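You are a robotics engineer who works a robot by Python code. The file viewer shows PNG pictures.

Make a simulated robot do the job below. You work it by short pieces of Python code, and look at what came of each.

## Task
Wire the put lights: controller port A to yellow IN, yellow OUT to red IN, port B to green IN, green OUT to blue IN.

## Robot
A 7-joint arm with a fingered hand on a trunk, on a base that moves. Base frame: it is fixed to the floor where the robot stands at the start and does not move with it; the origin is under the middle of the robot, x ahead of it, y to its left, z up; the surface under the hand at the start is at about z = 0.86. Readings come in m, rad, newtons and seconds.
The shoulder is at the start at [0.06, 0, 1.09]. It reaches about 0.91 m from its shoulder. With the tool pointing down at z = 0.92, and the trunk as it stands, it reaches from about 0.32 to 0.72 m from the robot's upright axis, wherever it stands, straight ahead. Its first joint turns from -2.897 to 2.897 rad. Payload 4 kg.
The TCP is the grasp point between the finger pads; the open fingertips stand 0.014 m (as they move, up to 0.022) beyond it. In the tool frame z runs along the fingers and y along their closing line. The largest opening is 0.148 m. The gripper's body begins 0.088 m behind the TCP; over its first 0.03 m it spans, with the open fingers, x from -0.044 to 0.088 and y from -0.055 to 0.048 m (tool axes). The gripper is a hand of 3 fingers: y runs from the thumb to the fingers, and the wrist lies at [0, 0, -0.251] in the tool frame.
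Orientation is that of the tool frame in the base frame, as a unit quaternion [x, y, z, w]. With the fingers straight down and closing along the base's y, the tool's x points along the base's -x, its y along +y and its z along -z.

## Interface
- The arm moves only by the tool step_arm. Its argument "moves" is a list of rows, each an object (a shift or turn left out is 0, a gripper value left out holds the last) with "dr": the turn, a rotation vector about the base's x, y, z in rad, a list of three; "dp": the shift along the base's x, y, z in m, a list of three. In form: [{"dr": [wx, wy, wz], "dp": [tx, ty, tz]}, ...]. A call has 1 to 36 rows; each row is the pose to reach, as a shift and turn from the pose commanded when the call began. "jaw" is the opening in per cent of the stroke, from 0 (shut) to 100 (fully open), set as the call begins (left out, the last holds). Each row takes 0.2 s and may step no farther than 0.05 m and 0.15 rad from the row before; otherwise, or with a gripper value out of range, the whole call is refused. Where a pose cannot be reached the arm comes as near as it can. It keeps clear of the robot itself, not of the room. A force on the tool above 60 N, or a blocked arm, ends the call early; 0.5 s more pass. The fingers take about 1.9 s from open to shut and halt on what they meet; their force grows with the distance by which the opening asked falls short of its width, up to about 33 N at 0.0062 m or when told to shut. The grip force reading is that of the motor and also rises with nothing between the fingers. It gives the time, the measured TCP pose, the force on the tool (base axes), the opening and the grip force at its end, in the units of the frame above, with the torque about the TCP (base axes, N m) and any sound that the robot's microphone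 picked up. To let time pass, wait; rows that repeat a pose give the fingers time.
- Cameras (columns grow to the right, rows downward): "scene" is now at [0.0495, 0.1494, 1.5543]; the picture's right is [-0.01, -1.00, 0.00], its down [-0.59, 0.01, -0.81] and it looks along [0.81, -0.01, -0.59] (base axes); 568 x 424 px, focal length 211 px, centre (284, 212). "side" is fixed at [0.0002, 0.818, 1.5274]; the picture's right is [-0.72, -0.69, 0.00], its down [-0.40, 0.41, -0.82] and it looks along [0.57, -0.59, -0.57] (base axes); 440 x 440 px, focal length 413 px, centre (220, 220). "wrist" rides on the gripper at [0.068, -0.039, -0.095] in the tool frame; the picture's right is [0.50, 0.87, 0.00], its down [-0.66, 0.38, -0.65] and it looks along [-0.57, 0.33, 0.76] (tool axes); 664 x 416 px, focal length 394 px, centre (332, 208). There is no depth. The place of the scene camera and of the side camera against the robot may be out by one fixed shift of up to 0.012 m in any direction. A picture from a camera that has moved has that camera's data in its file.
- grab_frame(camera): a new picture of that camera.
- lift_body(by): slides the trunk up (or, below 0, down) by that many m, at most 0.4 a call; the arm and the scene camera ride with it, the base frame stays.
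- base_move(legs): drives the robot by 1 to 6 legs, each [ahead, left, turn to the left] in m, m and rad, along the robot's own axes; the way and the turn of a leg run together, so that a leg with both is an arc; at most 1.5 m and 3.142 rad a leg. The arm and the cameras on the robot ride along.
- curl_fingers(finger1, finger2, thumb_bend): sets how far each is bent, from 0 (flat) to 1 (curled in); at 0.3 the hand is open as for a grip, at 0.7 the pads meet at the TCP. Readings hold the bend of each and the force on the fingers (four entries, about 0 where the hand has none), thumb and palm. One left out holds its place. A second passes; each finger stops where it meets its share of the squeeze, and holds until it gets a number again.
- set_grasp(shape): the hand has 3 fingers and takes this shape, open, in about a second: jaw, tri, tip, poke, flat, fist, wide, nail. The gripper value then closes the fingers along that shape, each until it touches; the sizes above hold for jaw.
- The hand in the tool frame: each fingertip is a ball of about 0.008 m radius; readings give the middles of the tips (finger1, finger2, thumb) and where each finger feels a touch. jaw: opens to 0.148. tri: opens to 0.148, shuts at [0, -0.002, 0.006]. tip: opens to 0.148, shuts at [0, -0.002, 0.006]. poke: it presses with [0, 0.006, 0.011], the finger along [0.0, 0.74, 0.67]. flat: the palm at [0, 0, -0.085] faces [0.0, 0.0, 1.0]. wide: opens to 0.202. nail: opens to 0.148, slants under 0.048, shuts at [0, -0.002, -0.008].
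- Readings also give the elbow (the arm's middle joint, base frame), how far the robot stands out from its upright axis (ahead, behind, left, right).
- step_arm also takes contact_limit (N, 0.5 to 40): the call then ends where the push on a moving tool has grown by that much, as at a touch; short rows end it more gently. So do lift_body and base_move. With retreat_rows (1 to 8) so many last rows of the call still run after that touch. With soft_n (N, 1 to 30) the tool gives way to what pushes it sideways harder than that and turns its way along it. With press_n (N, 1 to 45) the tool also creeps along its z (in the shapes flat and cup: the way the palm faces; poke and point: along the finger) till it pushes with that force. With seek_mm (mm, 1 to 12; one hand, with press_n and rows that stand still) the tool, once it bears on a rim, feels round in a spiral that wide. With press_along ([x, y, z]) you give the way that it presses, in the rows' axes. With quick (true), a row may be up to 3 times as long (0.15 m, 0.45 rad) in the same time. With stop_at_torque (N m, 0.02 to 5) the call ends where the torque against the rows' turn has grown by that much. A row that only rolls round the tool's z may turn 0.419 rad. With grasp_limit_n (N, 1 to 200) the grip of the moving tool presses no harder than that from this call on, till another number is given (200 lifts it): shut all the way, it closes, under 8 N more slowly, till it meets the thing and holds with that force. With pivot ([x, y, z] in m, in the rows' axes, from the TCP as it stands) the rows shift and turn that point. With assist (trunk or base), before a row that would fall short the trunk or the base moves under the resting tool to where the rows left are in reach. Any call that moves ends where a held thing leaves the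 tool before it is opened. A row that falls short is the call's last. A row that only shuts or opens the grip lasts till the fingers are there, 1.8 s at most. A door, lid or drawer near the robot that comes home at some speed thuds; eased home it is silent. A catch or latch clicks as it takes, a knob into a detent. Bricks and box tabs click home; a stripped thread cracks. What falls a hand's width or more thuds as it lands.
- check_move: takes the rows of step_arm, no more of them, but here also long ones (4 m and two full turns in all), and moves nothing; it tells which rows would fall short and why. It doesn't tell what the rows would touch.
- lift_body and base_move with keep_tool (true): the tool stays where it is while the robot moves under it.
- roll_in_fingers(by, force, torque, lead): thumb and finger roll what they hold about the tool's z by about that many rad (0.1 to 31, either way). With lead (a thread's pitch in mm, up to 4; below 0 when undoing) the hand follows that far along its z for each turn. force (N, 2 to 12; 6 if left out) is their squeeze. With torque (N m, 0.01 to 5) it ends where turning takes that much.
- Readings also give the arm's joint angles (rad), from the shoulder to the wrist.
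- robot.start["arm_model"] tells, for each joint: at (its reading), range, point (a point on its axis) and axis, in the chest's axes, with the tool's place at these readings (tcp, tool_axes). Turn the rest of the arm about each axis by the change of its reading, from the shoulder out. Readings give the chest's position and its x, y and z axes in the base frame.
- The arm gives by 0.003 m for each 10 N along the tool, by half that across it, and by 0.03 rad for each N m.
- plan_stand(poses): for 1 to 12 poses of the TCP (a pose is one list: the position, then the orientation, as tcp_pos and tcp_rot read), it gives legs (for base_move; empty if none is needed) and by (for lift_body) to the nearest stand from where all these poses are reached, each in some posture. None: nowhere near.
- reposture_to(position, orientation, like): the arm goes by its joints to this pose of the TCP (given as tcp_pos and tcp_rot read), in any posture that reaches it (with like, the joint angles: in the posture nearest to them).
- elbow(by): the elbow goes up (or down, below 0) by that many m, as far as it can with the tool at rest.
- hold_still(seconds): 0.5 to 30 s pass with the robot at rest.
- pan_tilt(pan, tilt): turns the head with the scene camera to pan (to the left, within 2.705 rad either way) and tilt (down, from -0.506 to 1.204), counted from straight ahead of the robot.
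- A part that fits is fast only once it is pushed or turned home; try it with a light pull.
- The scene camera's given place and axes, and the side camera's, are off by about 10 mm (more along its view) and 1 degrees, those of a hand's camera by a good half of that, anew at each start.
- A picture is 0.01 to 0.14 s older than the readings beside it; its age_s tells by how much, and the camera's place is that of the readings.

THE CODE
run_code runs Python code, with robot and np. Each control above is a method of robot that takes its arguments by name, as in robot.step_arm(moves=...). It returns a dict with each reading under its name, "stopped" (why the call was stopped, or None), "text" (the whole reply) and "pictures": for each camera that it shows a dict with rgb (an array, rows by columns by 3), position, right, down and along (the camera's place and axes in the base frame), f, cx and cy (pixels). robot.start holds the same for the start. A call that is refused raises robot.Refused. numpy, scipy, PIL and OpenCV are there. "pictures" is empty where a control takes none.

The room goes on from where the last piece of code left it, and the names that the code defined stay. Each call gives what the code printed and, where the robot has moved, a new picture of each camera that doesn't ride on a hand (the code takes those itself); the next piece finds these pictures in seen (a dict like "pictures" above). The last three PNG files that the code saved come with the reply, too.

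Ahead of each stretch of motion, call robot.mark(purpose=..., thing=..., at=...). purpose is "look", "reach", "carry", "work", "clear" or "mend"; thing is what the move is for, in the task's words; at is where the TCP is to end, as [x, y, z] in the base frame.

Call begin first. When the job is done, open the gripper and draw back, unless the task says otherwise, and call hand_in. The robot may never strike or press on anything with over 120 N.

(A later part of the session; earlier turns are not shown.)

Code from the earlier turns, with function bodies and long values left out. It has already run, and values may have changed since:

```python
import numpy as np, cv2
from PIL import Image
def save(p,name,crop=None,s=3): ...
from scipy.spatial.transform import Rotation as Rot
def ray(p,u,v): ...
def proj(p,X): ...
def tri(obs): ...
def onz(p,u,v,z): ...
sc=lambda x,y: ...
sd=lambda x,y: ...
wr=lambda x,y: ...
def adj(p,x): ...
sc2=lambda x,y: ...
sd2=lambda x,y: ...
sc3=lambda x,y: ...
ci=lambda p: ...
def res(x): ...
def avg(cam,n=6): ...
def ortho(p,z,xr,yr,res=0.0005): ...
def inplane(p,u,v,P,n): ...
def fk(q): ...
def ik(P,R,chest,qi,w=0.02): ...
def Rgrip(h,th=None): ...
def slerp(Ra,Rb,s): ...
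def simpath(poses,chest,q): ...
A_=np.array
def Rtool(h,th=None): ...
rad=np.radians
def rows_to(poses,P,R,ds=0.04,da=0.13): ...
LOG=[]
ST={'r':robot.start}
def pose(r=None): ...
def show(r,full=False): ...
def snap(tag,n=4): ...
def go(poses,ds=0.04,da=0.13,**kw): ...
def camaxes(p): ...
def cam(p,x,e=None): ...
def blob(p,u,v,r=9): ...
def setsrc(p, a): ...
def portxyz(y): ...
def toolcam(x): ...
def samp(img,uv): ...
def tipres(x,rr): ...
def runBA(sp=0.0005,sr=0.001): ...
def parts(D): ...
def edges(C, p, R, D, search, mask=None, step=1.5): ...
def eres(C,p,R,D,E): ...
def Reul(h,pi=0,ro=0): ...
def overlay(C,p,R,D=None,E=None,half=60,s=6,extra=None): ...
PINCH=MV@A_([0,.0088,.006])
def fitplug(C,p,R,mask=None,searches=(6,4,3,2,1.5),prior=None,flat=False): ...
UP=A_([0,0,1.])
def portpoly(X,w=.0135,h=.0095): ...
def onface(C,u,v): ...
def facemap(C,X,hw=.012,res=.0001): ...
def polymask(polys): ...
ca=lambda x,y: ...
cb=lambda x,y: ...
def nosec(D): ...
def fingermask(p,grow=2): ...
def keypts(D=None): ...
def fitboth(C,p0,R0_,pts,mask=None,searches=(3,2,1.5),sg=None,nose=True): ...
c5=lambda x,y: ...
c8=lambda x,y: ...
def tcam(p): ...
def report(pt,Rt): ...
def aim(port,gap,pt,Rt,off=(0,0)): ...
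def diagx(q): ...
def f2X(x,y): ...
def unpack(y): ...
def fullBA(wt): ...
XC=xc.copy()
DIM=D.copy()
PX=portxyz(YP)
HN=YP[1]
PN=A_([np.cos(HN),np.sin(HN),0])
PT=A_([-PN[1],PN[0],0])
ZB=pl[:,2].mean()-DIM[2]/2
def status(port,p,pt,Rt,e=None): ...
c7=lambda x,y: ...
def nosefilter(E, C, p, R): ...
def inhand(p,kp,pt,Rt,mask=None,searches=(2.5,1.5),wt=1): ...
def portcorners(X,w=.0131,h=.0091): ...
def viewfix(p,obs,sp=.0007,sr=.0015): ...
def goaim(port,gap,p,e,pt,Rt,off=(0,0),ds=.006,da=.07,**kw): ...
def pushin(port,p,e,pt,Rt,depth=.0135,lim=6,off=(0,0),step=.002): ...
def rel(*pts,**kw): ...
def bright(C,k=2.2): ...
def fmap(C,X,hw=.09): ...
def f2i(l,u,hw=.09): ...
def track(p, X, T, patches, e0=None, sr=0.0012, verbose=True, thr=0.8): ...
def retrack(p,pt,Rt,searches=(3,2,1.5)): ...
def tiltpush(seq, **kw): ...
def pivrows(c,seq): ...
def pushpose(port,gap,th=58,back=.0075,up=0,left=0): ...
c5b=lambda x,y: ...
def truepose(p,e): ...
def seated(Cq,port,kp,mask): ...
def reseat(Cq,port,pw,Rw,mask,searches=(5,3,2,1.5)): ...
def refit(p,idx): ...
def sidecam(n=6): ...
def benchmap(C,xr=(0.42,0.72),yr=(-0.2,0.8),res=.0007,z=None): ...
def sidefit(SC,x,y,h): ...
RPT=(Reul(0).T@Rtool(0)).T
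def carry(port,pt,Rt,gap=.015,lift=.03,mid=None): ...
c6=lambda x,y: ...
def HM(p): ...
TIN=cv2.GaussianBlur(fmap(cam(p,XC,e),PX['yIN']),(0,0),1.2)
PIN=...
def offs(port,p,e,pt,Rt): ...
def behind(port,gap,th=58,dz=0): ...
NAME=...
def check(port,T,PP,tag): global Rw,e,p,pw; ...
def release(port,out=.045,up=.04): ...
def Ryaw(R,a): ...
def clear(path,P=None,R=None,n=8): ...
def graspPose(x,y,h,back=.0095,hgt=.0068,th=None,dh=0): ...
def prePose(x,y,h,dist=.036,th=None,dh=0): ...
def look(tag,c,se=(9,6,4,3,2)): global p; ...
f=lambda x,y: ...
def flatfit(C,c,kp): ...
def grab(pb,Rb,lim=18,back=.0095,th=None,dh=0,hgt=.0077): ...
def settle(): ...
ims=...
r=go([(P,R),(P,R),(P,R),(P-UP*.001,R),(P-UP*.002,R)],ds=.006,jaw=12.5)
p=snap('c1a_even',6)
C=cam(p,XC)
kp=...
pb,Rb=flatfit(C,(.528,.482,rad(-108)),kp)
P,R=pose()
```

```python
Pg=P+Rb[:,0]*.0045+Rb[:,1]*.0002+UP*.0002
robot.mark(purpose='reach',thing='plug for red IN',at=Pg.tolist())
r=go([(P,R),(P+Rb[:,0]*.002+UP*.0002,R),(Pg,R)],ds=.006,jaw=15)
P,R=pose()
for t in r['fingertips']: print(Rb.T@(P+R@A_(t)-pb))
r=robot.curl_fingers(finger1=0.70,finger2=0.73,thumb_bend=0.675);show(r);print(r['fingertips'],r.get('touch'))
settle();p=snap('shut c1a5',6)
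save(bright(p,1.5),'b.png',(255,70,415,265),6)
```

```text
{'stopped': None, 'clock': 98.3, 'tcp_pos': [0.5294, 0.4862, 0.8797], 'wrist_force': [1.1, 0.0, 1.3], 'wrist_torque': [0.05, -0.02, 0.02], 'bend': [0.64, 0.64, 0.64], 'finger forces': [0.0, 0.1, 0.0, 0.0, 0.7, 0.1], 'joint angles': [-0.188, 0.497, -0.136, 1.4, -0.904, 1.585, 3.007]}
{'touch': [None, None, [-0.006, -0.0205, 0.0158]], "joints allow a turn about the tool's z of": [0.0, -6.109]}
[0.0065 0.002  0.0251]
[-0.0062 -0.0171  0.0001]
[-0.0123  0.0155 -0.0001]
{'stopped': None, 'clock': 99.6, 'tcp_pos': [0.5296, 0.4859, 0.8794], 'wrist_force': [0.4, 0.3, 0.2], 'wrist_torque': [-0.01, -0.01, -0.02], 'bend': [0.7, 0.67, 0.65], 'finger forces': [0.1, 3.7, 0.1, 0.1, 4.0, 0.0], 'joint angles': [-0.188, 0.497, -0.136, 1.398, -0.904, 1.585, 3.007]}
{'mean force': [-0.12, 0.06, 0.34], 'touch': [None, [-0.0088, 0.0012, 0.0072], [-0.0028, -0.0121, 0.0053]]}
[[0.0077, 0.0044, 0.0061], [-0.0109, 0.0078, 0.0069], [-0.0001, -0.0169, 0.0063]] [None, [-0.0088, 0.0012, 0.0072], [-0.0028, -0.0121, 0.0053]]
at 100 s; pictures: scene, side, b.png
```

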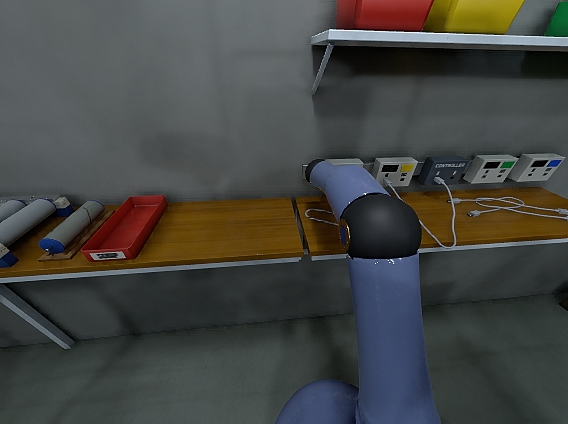

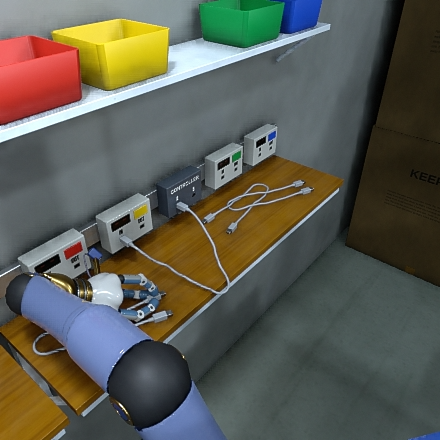

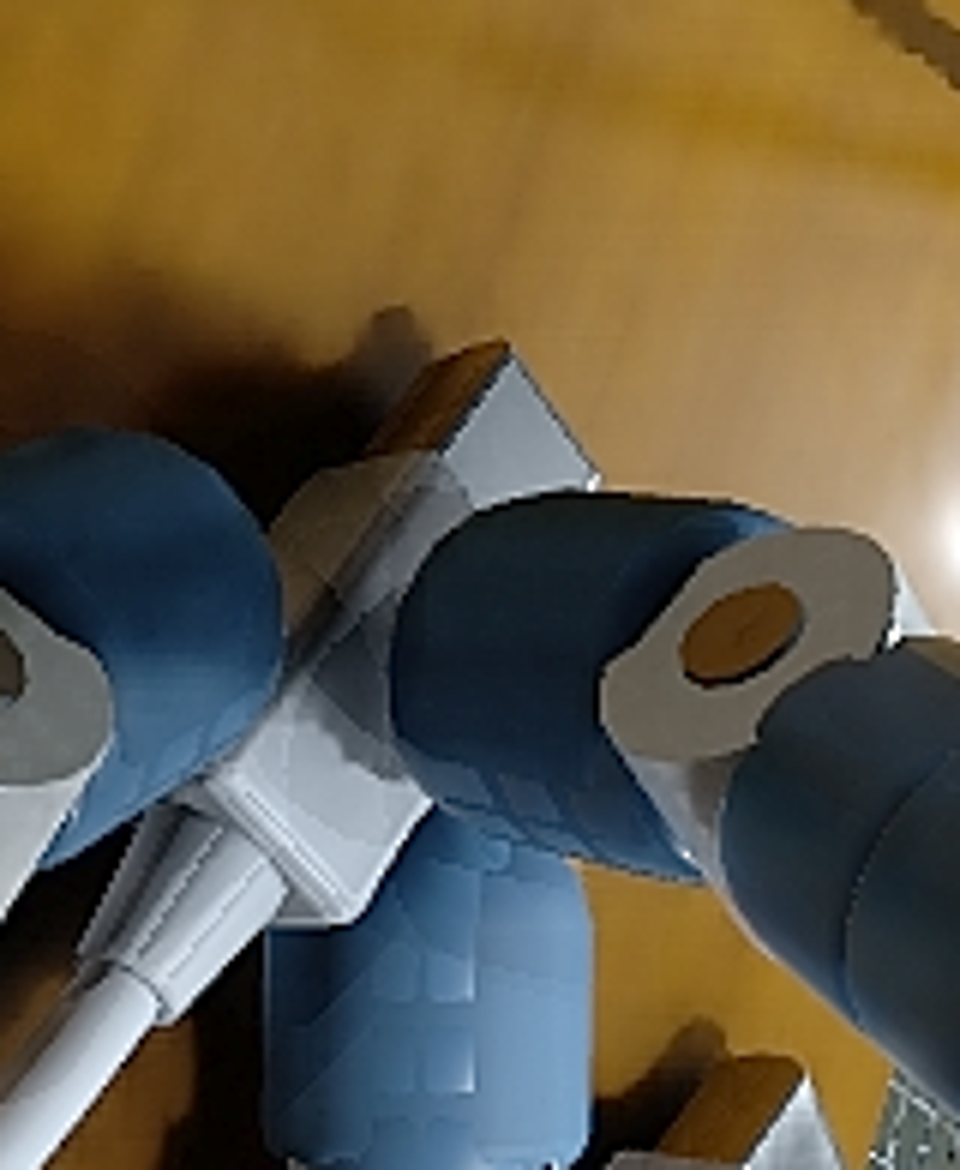

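```python
r=robot.curl_fingers(thumb_bend=0.692);show(r);print(r['fingertips'],r.get('touch'))
settle();p=snap('firm c1a',6)
save(bright(p,1.5),'b.png',(255,70,415,265),6)
```

```text
{'stopped': None, 'clock': 100.5, 'tcp_pos': [0.5296, 0.4859, 0.8793], 'wrist_force': [-0.1, -0.6, -0.6], 'wrist_torque': [0.0, 0.0, 0.01], 'bend': [0.7, 0.63, 0.7], 'finger forces': [0.1, 8.8, 0.0, 0.0, 9.7, 0.1], 'joint angles': [-0.188, 0.497, -0.136, 1.4, -0.904, 1.583, 3.007]}
{'mean force': [0.37, 0.34, 1.17], 'touch': [None, [-0.011, 0.0084, 0.0079], [-0.003, -0.0038, 0.0072]]}
[[0.0077, 0.0044, 0.0061], [-0.0148, 0.0132, 0.0079], [-0.0002, -0.0082, 0.0064]] [None, [-0.011, 0.0084, 0.0079], [-0.003, -0.0038, 0.0072]]
at 101 s; pictures: scene, side, b.png
```

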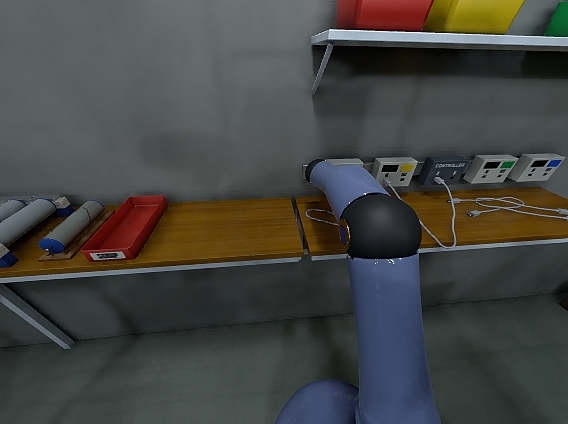

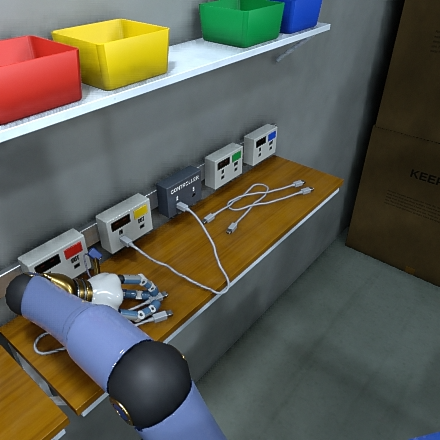

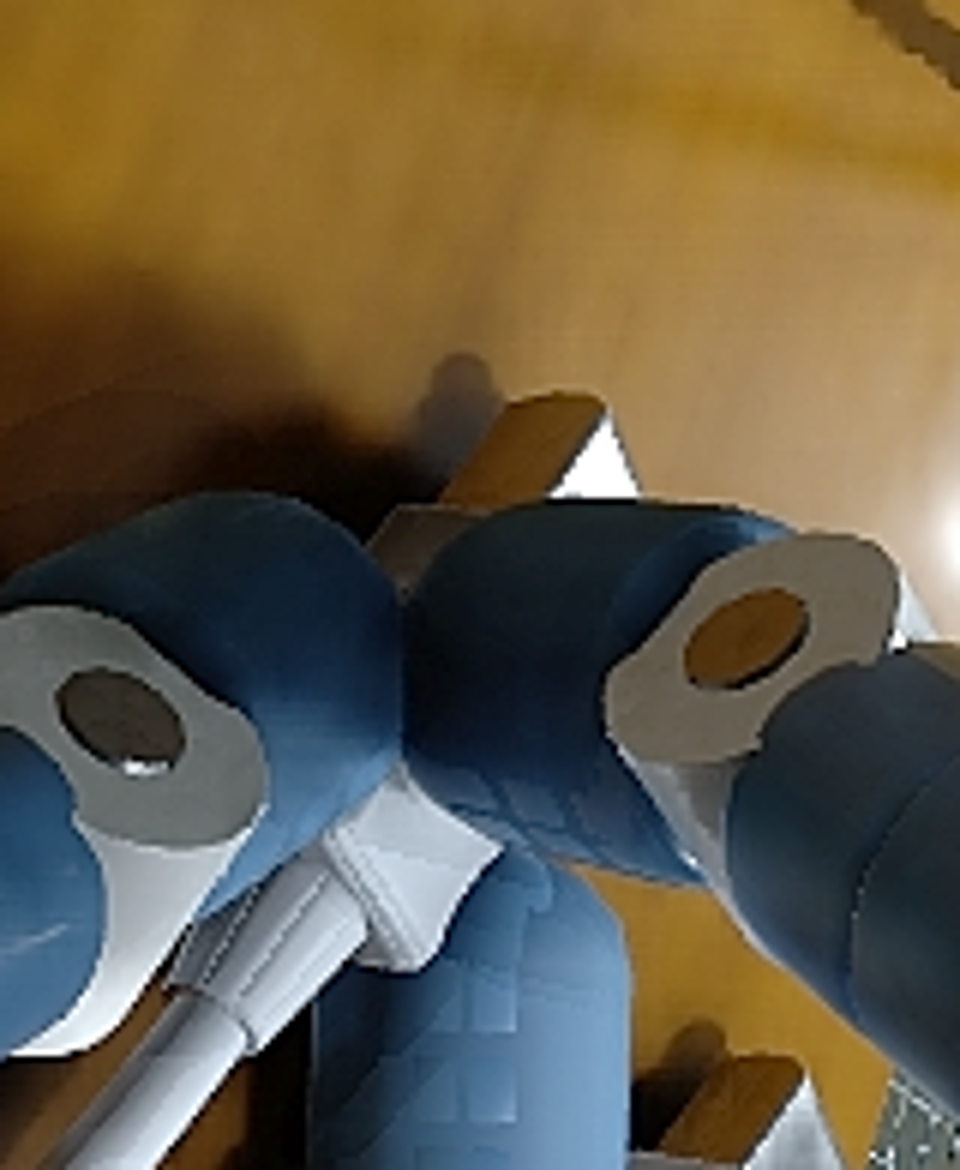

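```python
kp={k:c6(*v) for k,v in dict(ntl=(607,402),nbl=(510,410),fbl=(400,513),rtl=(332,838),rtr=(424,955),boot=(208,1013)).items()}
pt,Rt,E=inhand(p,kp,PINCH+RPT@A_([.008,0,0]),RPT)
Image.fromarray(overlay(bright(tcam(p),1.5),pt,Rt,E=E,half=70)).save('a.png')
P,R=pose();Pa,Ra=aim('redIN',.015,pt,Rt);print(P,Pa,np.degrees(Rot.from_matrix(Ra@R.T).as_rotvec()))
print(PX['redIN'],PX['yOUT'])
```

```text
corner res [[-0.5, 1.2], [-0.1, -0.4], [-0.5, -1.1], [-0.8, -2.5], [-0.8, 3.4], [0.3, 1.7]]
plug in V [0.0043 0.0025 0.0136] yaw,pitch,roll deg [-1.8447  0.3144  8.2868] nose V [ 0.0051 -0.0106  0.0347]
  tip in plug frame [-0.0006  0.0062  0.0128]
  tip in plug frame [-0.0063 -0.0146  0.0019]
  tip in plug frame [-0.0074  0.0113  0.0006]
  touch [-0.0061 -0.0085  0.0018]
  touch [-0.0067  0.006   0.0008]
[0.5296 0.4859 0.8793] [0.596  0.6316 0.9527] [ -6.5833   7.0204 106.5527]
[0.6465 0.6304 0.9442] [0.6659 0.3913 0.9442]
at 101 s; pictures: a.png
```

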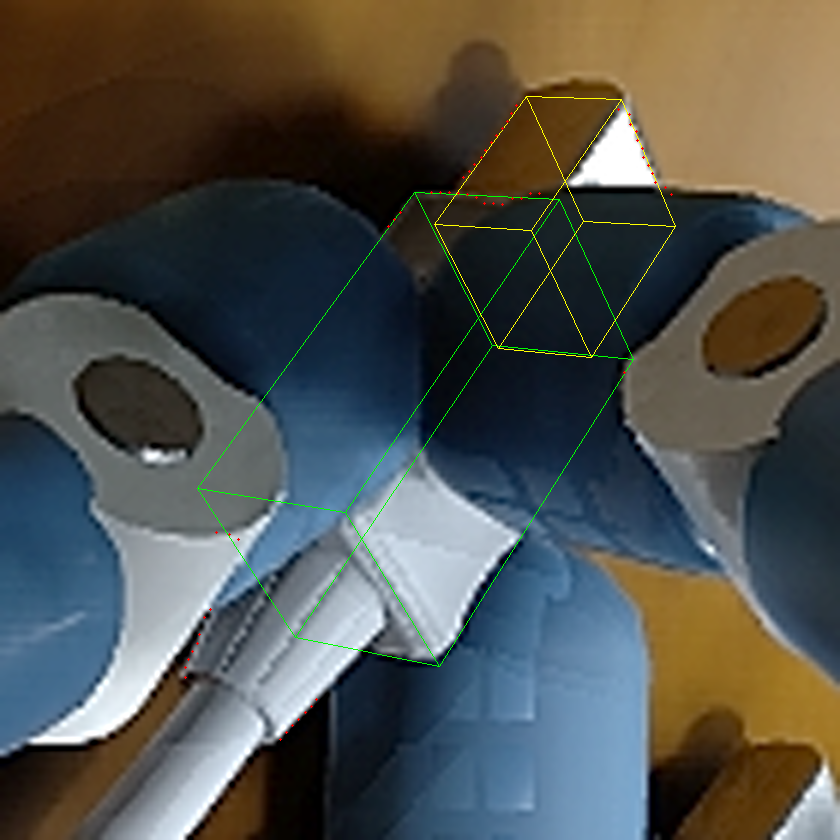

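```python
P,R=pose();Pa,Ra=aim('redIN',.015,pt,Rt)
mid=[(A_([.548,.535,.945]),slerp(R,Ra,.38)),(A_([.568,.59,.96]),slerp(R,Ra,.75))]
path=carry('redIN',pt,Rt,mid=mid);clear(path,P,R)
print(len(rows_to(path,P,R,.028,.12)))
q=simpath([(P,R)]+path,A_(ST['r']['chest position']),A_(ST['r']['joint angles']))
```

```text
every row is in reach
fingertips at the last pose, as now bent (base frame): [[0.605, 0.633, 0.957], [0.602, 0.612, 0.947], [0.599, 0.637, 0.946]]
clearance mm {'cam': 22, 'body': 54, 'flange': 58, 'wrist': 37, 'k_th': 64, 'k_f1': 43, 'k_f2': 80, 'k2_f1': 29, 'k2_th': 57, 'k2_f2': 55}
19
[-0.21  0.5  -0.16  1.38 -0.9   1.59  2.99] 0.0 elbow [0.2481 0.6794 1.0806]
[-0.22  0.39 -0.15  1.48 -0.96  1.5   2.91] 0.0 elbow [0.2181 0.6759 1.0991]
[-0.27  0.11 -0.07  1.76 -1.11  1.17  2.69] 0.0 elbow [0.1312 0.663  1.1321]
[-0.27 -0.13 -0.15  1.98 -1.03  0.56  2.15] 0.0 elbow [0.0518 0.6383 1.1402]
[-0.77 -0.17 -0.74  1.98 -0.27  0.28  1.05] 0.0 elbow [0.0541 0.6068 1.138 ]
[-0.82 -0.14 -0.79  1.95 -0.22  0.27  1.01] 0.0 elbow [0.062  0.6111 1.1385]
at 101 s; pictures: scene, side
```

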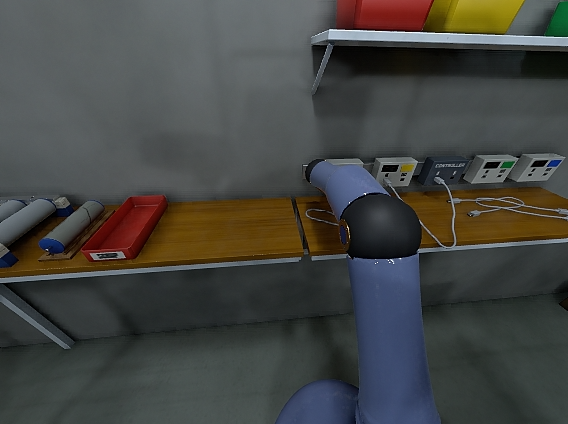

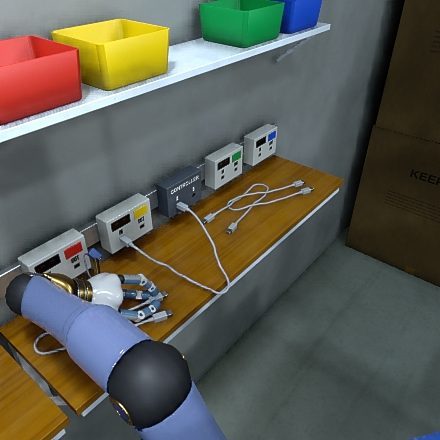

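```python
robot.mark(purpose='carry',thing='plug to red IN',at=Pa.tolist())
r=go(path,ds=.028,da=.12);print(r['fingertips'],r.get('touch'))
settle();p=snap('pre redIN',6)
save(p,'a.png',None,2)
save(bright(p,1.5),'b.png',(255,70,415,265),6)
e=track(p,PX['redIN'],TIN,PIN)
```

```text
{'stopped': None, 'clock': 104.8, 'tcp_pos': [0.5982, 0.6301, 0.9539], 'wrist_force': [-0.4, -0.4, 0.2], 'wrist_torque': [0.01, -0.01, -0.02], 'bend': [0.7, 0.63, 0.7], 'finger forces': [0.1, 8.6, 0.0, 0.1, 9.6, 0.0], 'joint angles': [-0.719, -0.129, -0.717, 1.946, -0.093, 0.276, 0.89]}
{'touch': [None, [-0.0119, 0.0086, 0.008], [-0.0029, -0.0041, 0.0061]], "joints allow a turn about the tool's z of": [2.443, -4.887]}
[[0.0066, 0.0044, 0.0058], [-0.0156, 0.0135, 0.0088], [-0.0002, -0.0082, 0.0064]] [None, [-0.0119, 0.0086, 0.008], [-0.0029, -0.0041, 0.0061]]
track [0.99, 0.99, 0.99, 1.0, 1.0, 1.0, 0.9, 0.93] e [-0.0015 -0.0009  0.0007  0.0008 -0.0003 -0.0002] res [-0.5 -1.  -1.  -1.3  0.8  0.6  0.5  1.1  0.3  0.3 -0.1  0.  -0.1 -0.7 -0.2  1. ]
at 105 s; pictures: scene, side, a.png, b.png
```

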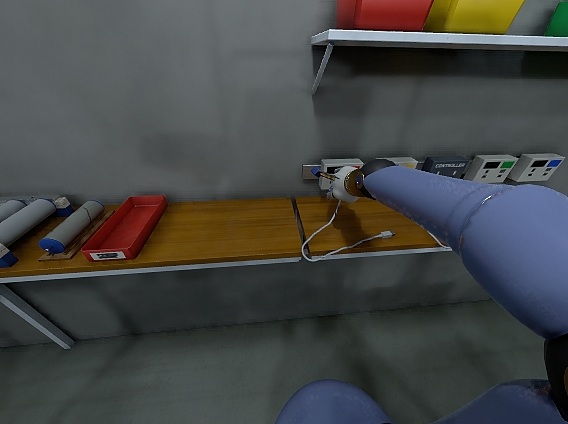

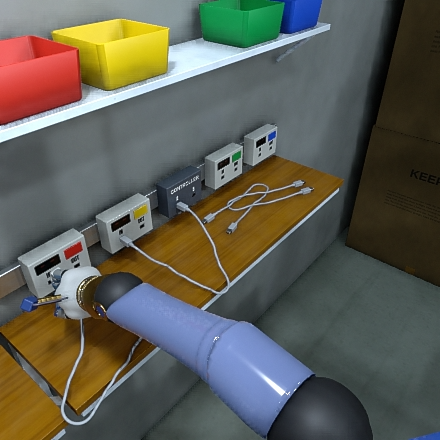

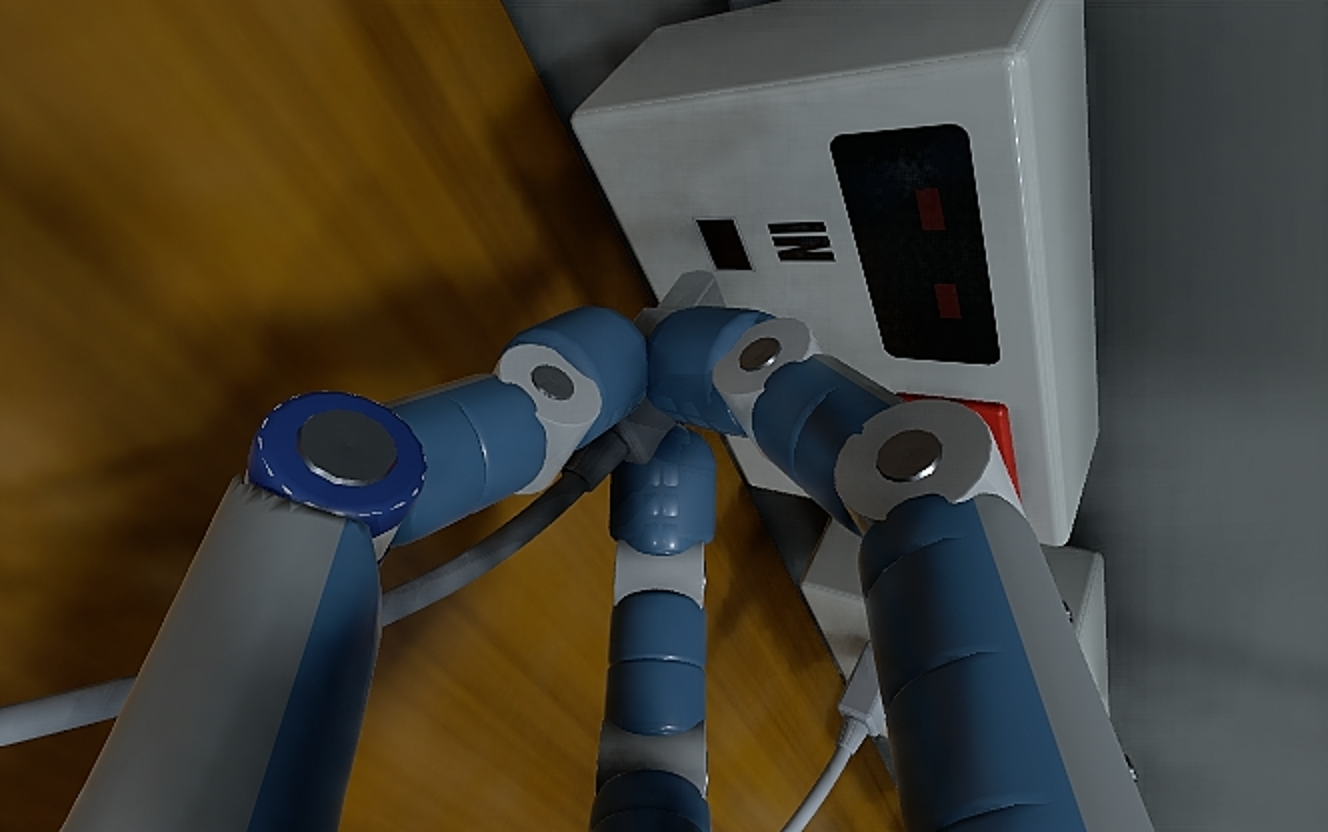

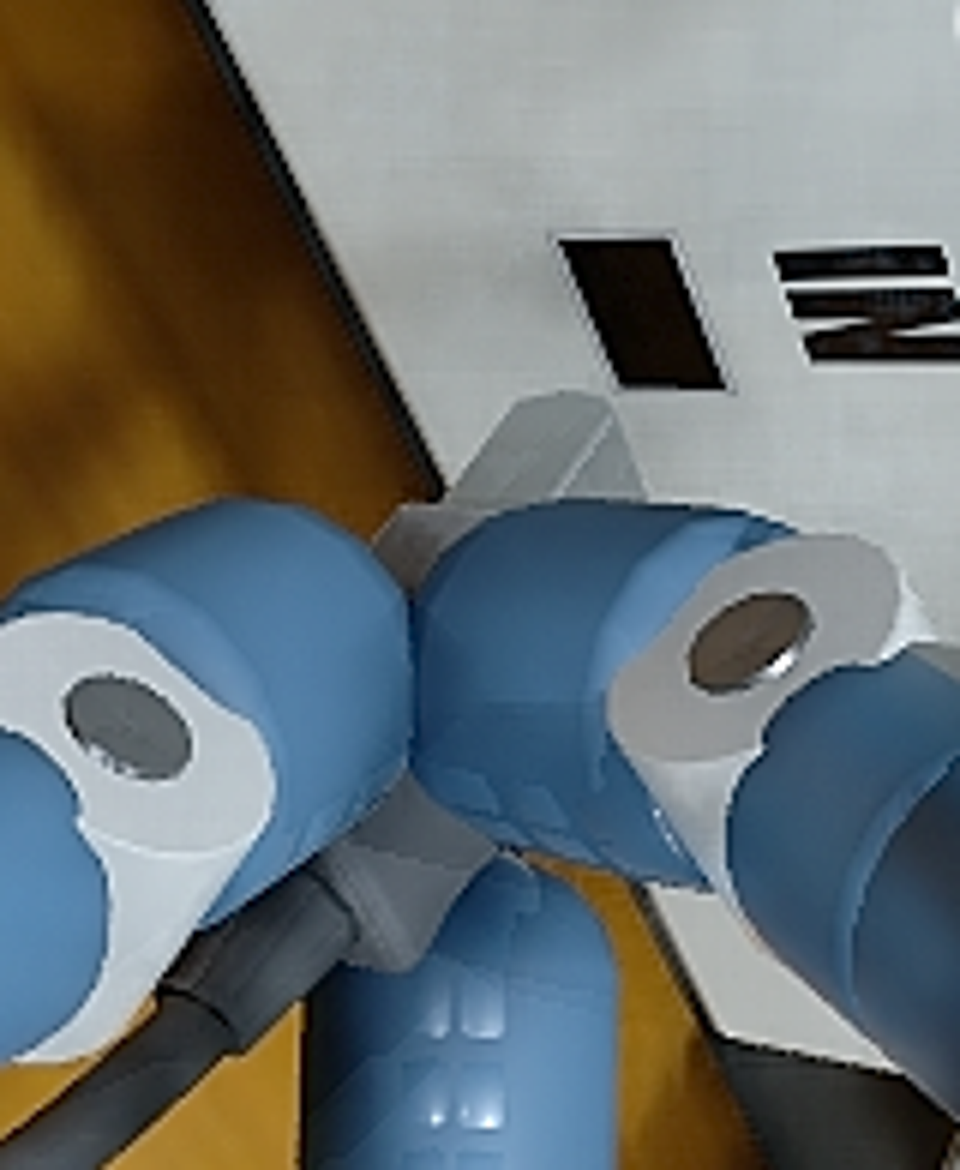

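```python
kp={k:c6(*v) for k,v in dict(ntl=(612,402),nbl=(515,408),fbl=(405,512),rtl=(324,840),rtr=(412,956),boot=(198,1017)).items()}
pt,Rt,E=inhand(p,kp,pt,Rt)
o=offs('redIN',p,e,pt,Rt)
Image.fromarray(overlay(bright(tcam(p),1.5),pt,Rt,E=E,half=70)).save('a.png')
P,R=truepose(p,e)
C=cam(p,XC,e);ray=P+R@(pt+Rt@keypts()['nose'])-C['position'];ray/=np.linalg.norm(ray);print('ray',ray@PN,ray@PT,ray@UP)
for l in LOG:
    if l['tag'] in('near yIN2','pre yIN2','near A3'): print(l['tag'],l['tips'].tolist())
```

```text
corner res [[-0.2, 0.9], [0.5, -1.3], [-0.4, -1.7], [-0.6, -1.2], [0.0, 3.1], [1.0, 0.9]]
plug in V [0.0053 0.0032 0.0153] yaw,pitch,roll deg [-0.2044 -2.8314  9.4553] nose V [ 0.0054 -0.011   0.0357]
  tip in plug frame [-0.0015  0.0071  0.0135]
  tip in plug frame [-0.0073 -0.0139  0.0031]
  tip in plug frame [-0.008   0.0128  0.0021]
  touch [-0.0076 -0.0077  0.0031]
  touch [-0.0084  0.008   0.0028]
nose-port mm (in, left, up) [-13.37  -2.64   1.69] yaw,pitch,roll [ 2.2 -2.8  1.6]
ray 0.6212104903501089 -0.5473717117866573 -0.5607867115175982
near A3 [[0.009, 0.0046, 0.0051], [-0.0124, 0.01, 0.0071], [-0.0009, -0.0129, 0.0094]]
pre yIN2 [[0.0074, 0.0042, 0.0058], [-0.0114, 0.0111, 0.0075], [-0.0002, -0.0118, 0.0069]]
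near yIN2 [[0.0074, 0.0042, 0.0058], [-0.0125, 0.0116, 0.0066], [-0.0002, -0.0118, 0.0069]]
at 105 s; pictures: a.png
```

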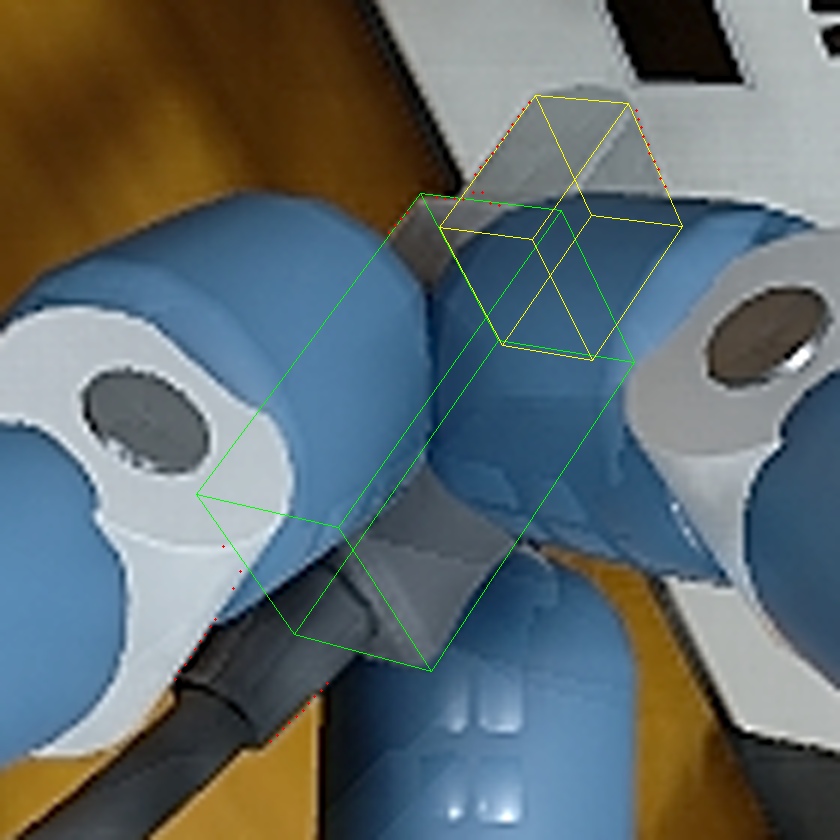

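```python
robot.mark(purpose='carry',thing='plug to red IN',at=aim('redIN',.004,pt,Rt)[0].tolist())
r=goaim('redIN',.004,p,e,pt,Rt,off=(.0004,.0003));print(r['fingertips'],r.get('touch'))
settle();p=snap('near redIN',8);e=track(p,PX['redIN'],TIN,PIN)
save(bright(p,1.5),'b.png',(255,70,415,265),6)
o=offs('redIN',p,e,pt,Rt)
```

```text
{'stopped': None, 'clock': 105.5, 'tcp_pos': [0.6065, 0.6354, 0.9539], 'wrist_force': [0.0, 0.4, -0.2], 'wrist_torque': [0.0, 0.01, 0.0], 'bend': [0.7, 0.63, 0.7], 'finger forces': [0.1, 8.6, 0.0, 0.0, 9.6, 0.0], 'joint angles': [-0.649, -0.072, -0.625, 1.88, -0.215, 0.349, 1.045]}
{'touch': [None, [-0.0117, 0.0093, 0.009], [-0.0021, -0.0038, 0.0061]], "joints allow a turn about the tool's z of": [1.92, -4.712]}
[[0.0066, 0.0044, 0.0058], [-0.0156, 0.0135, 0.0086], [-0.0002, -0.0082, 0.0064]] [None, [-0.0117, 0.0093, 0.009], [-0.0021, -0.0038, 0.0061]]
track [0.99, 0.77, 0.97, 1.0, 0.68, 0.87, 0.95, 0.96] e [-0.0007 -0.0007  0.0003  0.0013 -0.0007 -0.0006] res [-0.4 -2.2  0.8 -0.2  0.4  0.7 -1.2  1.9  0.2 -0.   0.1 -0.3]
nose-port mm (in, left, up) [-4.59  0.39 -0.12] yaw,pitch,roll [-0.2 -0.2 -0. ]
at 106 s; pictures: scene, side, b.png
```

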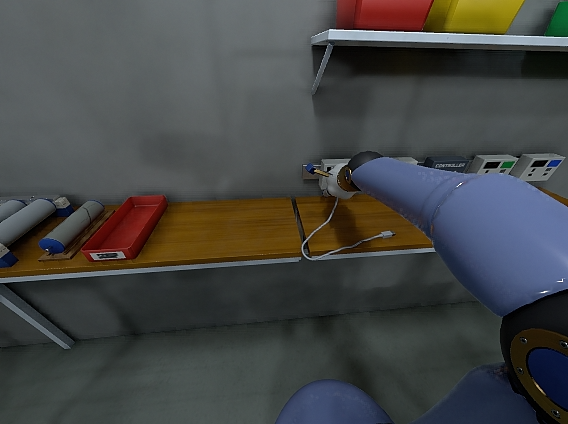

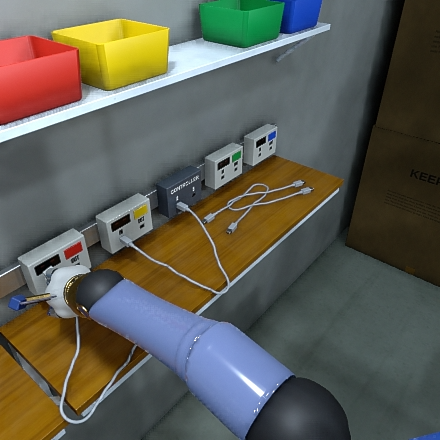

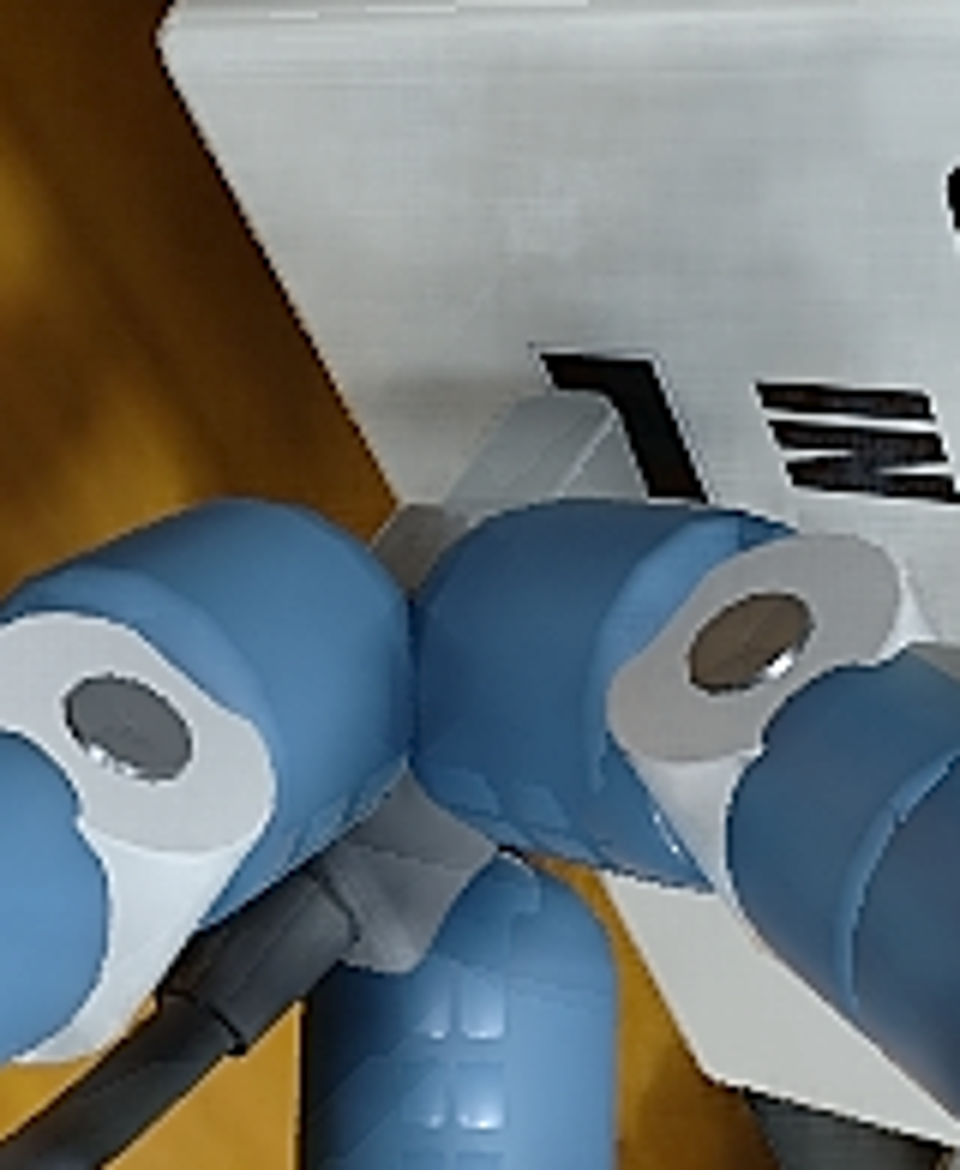

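```python
robot.mark(purpose='work',thing='plug into red IN',at=(pose()[0]+PN*.0125).tolist())
r=rel((1.5,0,.4),(3,0,.4),(4.5,0,.4),(6,0,.4),(8,0,.3),(10,0,.2),(12.3,0,.2),contact_limit=4.5);print(r['fingertips'],r.get('touch'),r.get('heard'))
settle();p=snap('in redIN',6);e=track(p,PX['redIN'],TIN,PIN)
save(bright(p,1.5),'b.png',(255,70,415,265),6)
o=offs('redIN',p,e,pt,Rt)
```

```text
{'stopped': "stopped in row 7: the force on the tool changed by as much as was asked; the commanded pose now lies on the row's line, as far along as the tool got", 'clock': 107.6, 'tcp_pos': [0.6156, 0.6373, 0.9544], 'wrist_force': [-0.1, -1.8, 0.0], 'wrist_torque': [-0.03, -0.04, -0.02], 'bend': [0.7, 0.62, 0.7], 'finger forces': [0.0, 8.6, 0.0, 0.1, 9.3, 0.1], 'joint angles': [-0.654, -0.044, -0.639, 1.855, -0.166, 0.347, 1.005]}
{'touch': [None, [-0.0109, 0.0081, 0.0086], [-0.0033, -0.0024, 0.006]], "joints allow a turn about the tool's z of": [1.92, -4.712], 'stopped in row 7': "the force on the tool changed by as much as was asked; the commanded pose now lies on the row's line, as far along as the tool got"}
[[0.0066, 0.0044, 0.0058], [-0.0156, 0.0135, 0.0086], [-0.0002, -0.0082, 0.0064]] [None, [-0.0109, 0.0081, 0.0086], [-0.0033, -0.0024, 0.006]] None
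track [0.89, 0.75, 0.51, 0.99, 0.01, 0.5, 0.92, 0.06] e [-0.0017 -0.0015  0.0006  0.0001  0.0001 -0.0001] res [-0.3  0.2  0.2  0.   0.1 -0. ]
nose-port mm (in, left, up) [3.56 0.86 0.67] yaw,pitch,roll [-0.1 -0.3 -0.1]
at 108 s; pictures: scene, side, b.png
```

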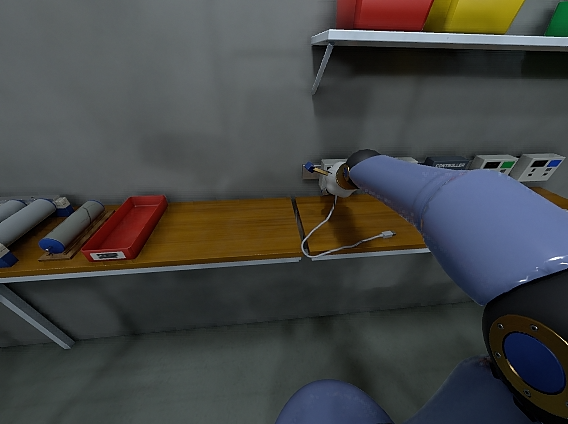

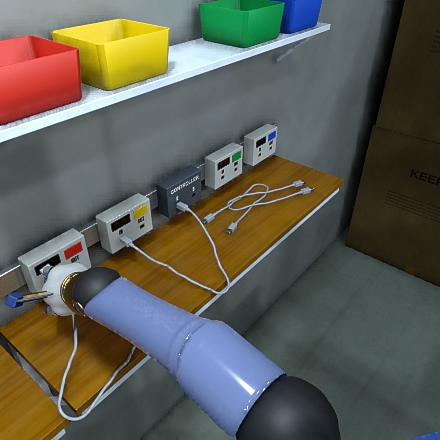

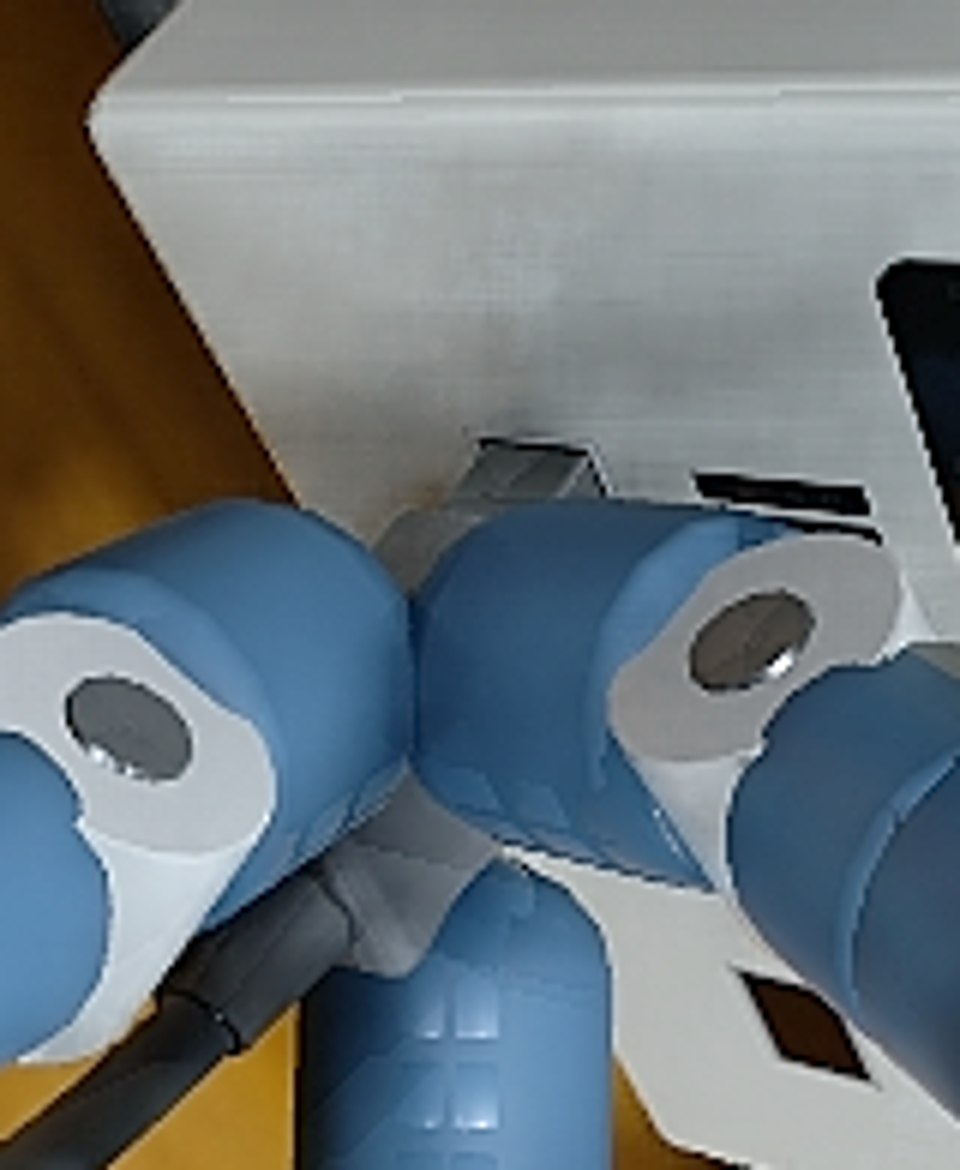

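```python
robot.mark(purpose='work',thing='plug into red IN',at=(pose()[0]+PN*.007).tolist())
r=rel((.5,-.7,-.2),(2.5,-.8,-.3),(4.5,-.8,-.3),(6.5,-.8,-.3),(8.5,-.8,-.3),(10.5,-.8,-.3),(12,-.8,-.3),contact_limit=13);print(r['fingertips'],r.get('touch'),r.get('heard'))
p=snap('push redIN',6);e=track(p,PX['redIN'],TIN,PIN)
save(bright(p,1.5),'b.png',(255,70,415,265),6)
o=offs('redIN',p,e,pt,Rt)
```

```text
{'stopped': None, 'clock': 109.3, 'tcp_pos': [0.6229, 0.637, 0.9543], 'wrist_force': [-8.5, -1.0, 1.6], 'wrist_torque': [-0.03, 0.09, -0.06], 'bend': [0.7, 0.63, 0.7], 'finger forces': [0.0, 8.4, 0.1, 0.1, 9.9, 0.0], 'joint angles': [-0.653, -0.005, -0.656, 1.82, -0.082, 0.353, 0.937]}
{'touch': [None, [-0.0142, 0.0063, 0.0075], [-0.002, -0.0025, 0.0063]], "joints allow a turn about the tool's z of": [2.094, -3.84]}
[[0.0066, 0.0044, 0.0058], [-0.0164, 0.0116, 0.0084], [0.0002, -0.0072, 0.0065]] [None, [-0.0142, 0.0063, 0.0075], [-0.002, -0.0025, 0.0063]] None
track [0.39, 0.69, 0.13, 0.98, 0.16, 0.37, 0.88, 0.31] e [ 0.0009 -0.002  -0.0003 -0.0001  0.0002  0.0001] res [ 0.2  1.3 -0.1 -1.3]
nose-port mm (in, left, up) [13.34 -0.87 -0.41] yaw,pitch,roll [-0.2 -0.  -0.2]
at 109 s; pictures: scene, side, b.png
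```

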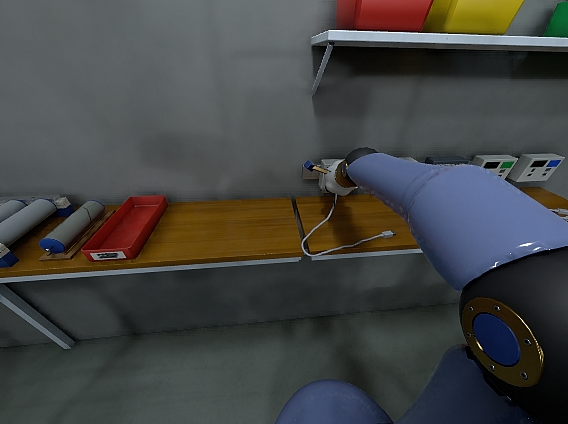

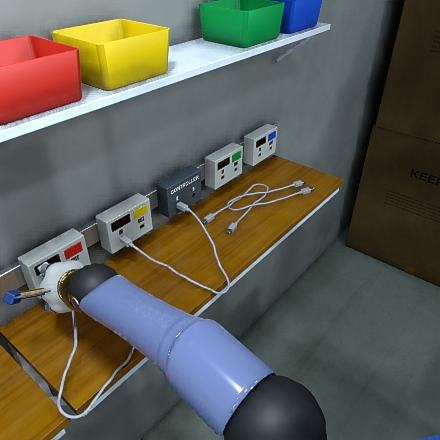

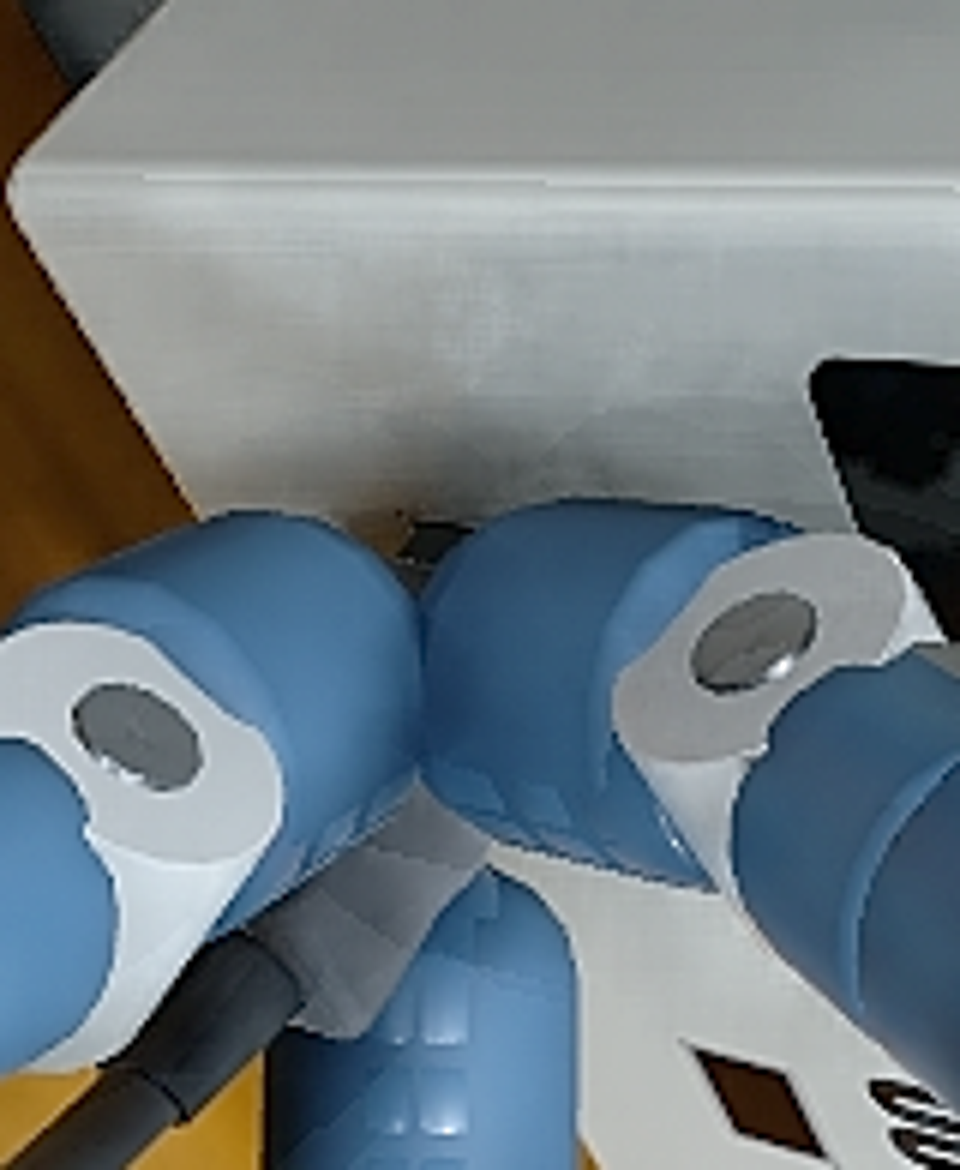

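```python
def behind(port,gap,th=58,dz=0,f2=.635,unload=0):
    P,R=pose();Pp,Rp=pushpose(port,gap,th=th,up=dz)
    robot.mark(purpose='work',thing='plug into '+NAME[port],at=(Pp+PN*(gap+.001)).tolist())
    if unload: rel((-unload,0,0))
    r=robot.curl_fingers(finger1=0.668,finger2=f2,thumb_bend=0.65);show(r);print(r['fingertips'])
    r=go([(Pp,Rp)],ds=.007,da=.06,grasp_limit_n=9);return r
r=behind('redIN',.0036,f2=.615,unload=5.5)
pw,Rw=PX['redIN']-PN*(.0036+DIM[0]/2),Reul(HN)
settle();check('redIN',TIN,PIN,'behind redIN')
save(bright(p,1.5),'b.png',(255,70,415,265),6)
```

```text
{'stopped': None, 'clock': 110.4, 'tcp_pos': [0.6216, 0.6372, 0.9545], 'wrist_force': [2.8, -2.4, 0.4], 'wrist_torque': [-0.01, -0.02, -0.02], 'bend': [0.69, 0.62, 0.7], 'finger forces': [0.1, 8.6, 0.0, 0.0, 7.9, 0.0], 'joint angles': [-0.654, -0.019, -0.649, 1.836, -0.117, 0.344, 0.967]}
{'touch': [None, [-0.014, 0.0079, 0.008], [-0.0018, -0.0023, 0.0056]], "joints allow a turn about the tool's z of": [1.92, -4.014]}
{'stopped': None, 'clock': 111.6, 'tcp_pos': [0.6198, 0.6386, 0.9541], 'wrist_force': [-0.3, -0.2, 0.1], 'wrist_torque': [-0.02, 0.02, 0.03], 'bend': [0.66, 0.61, 0.65], 'finger forces': [0.0, 0.2, 0.1, 0.1, 0.1, 0.0], 'joint angles': [-0.654, -0.021, -0.648, 1.838, -0.119, 0.346, 0.969]}
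{'mean force': [0.48, -0.61, 0.43]}
[[0.0129, 0.0071, 0.0066], [-0.0215, 0.012, 0.0065], [0.0007, -0.0163, 0.0063]]
{'stopped': None, 'clock': 112.7, 'tcp_pos': [0.6069, 0.6277, 0.9516], 'wrist_force': [0.5, -0.3, 0.4], 'wrist_torque': [-0.03, -0.02, 0.01], 'bend': [0.66, 0.61, 0.65], 'finger forces': [0.1, 0.1, 0.0, 0.1, 0.0, 0.0], 'joint angles': [-0.688, -0.077, -0.745, 1.906, 0.265, 0.305, 0.672]}
{"joints allow a turn about the tool's z of": [2.443, -4.887]}
track [0.89, 0.64, 0.98, 1.0, 0.82, 1.0, 0.93, 0.95] e [-0.     -0.0006 -0.0001 -0.0001  0.0003  0.0001] res [-1.1  0.5  0.6 -0.2  0.6  0.5 -0.2 -0.6 -0.5 -0.8  0.5  0.7]
nose in,left,up [ 6.1 -0.2  0.3] body gap 4.9 [-3.1343  0.7188  0.7775] 0.2319076763404173
plug in V [-0.0014 -0.0057  0.0214] yaw,pitch,roll deg [-2.899   0.2143  1.1788] nose V [-0.0002 -0.0188  0.0425]
  tip in plug frame [-0.0078 -0.0012  0.0155]
  tip in plug frame [-0.0217 -0.0238 -0.0057]
  tip in plug frame [-0.0205  0.0119 -0.0035]
at 113 s; pictures: scene, side, a.png, b.png
```

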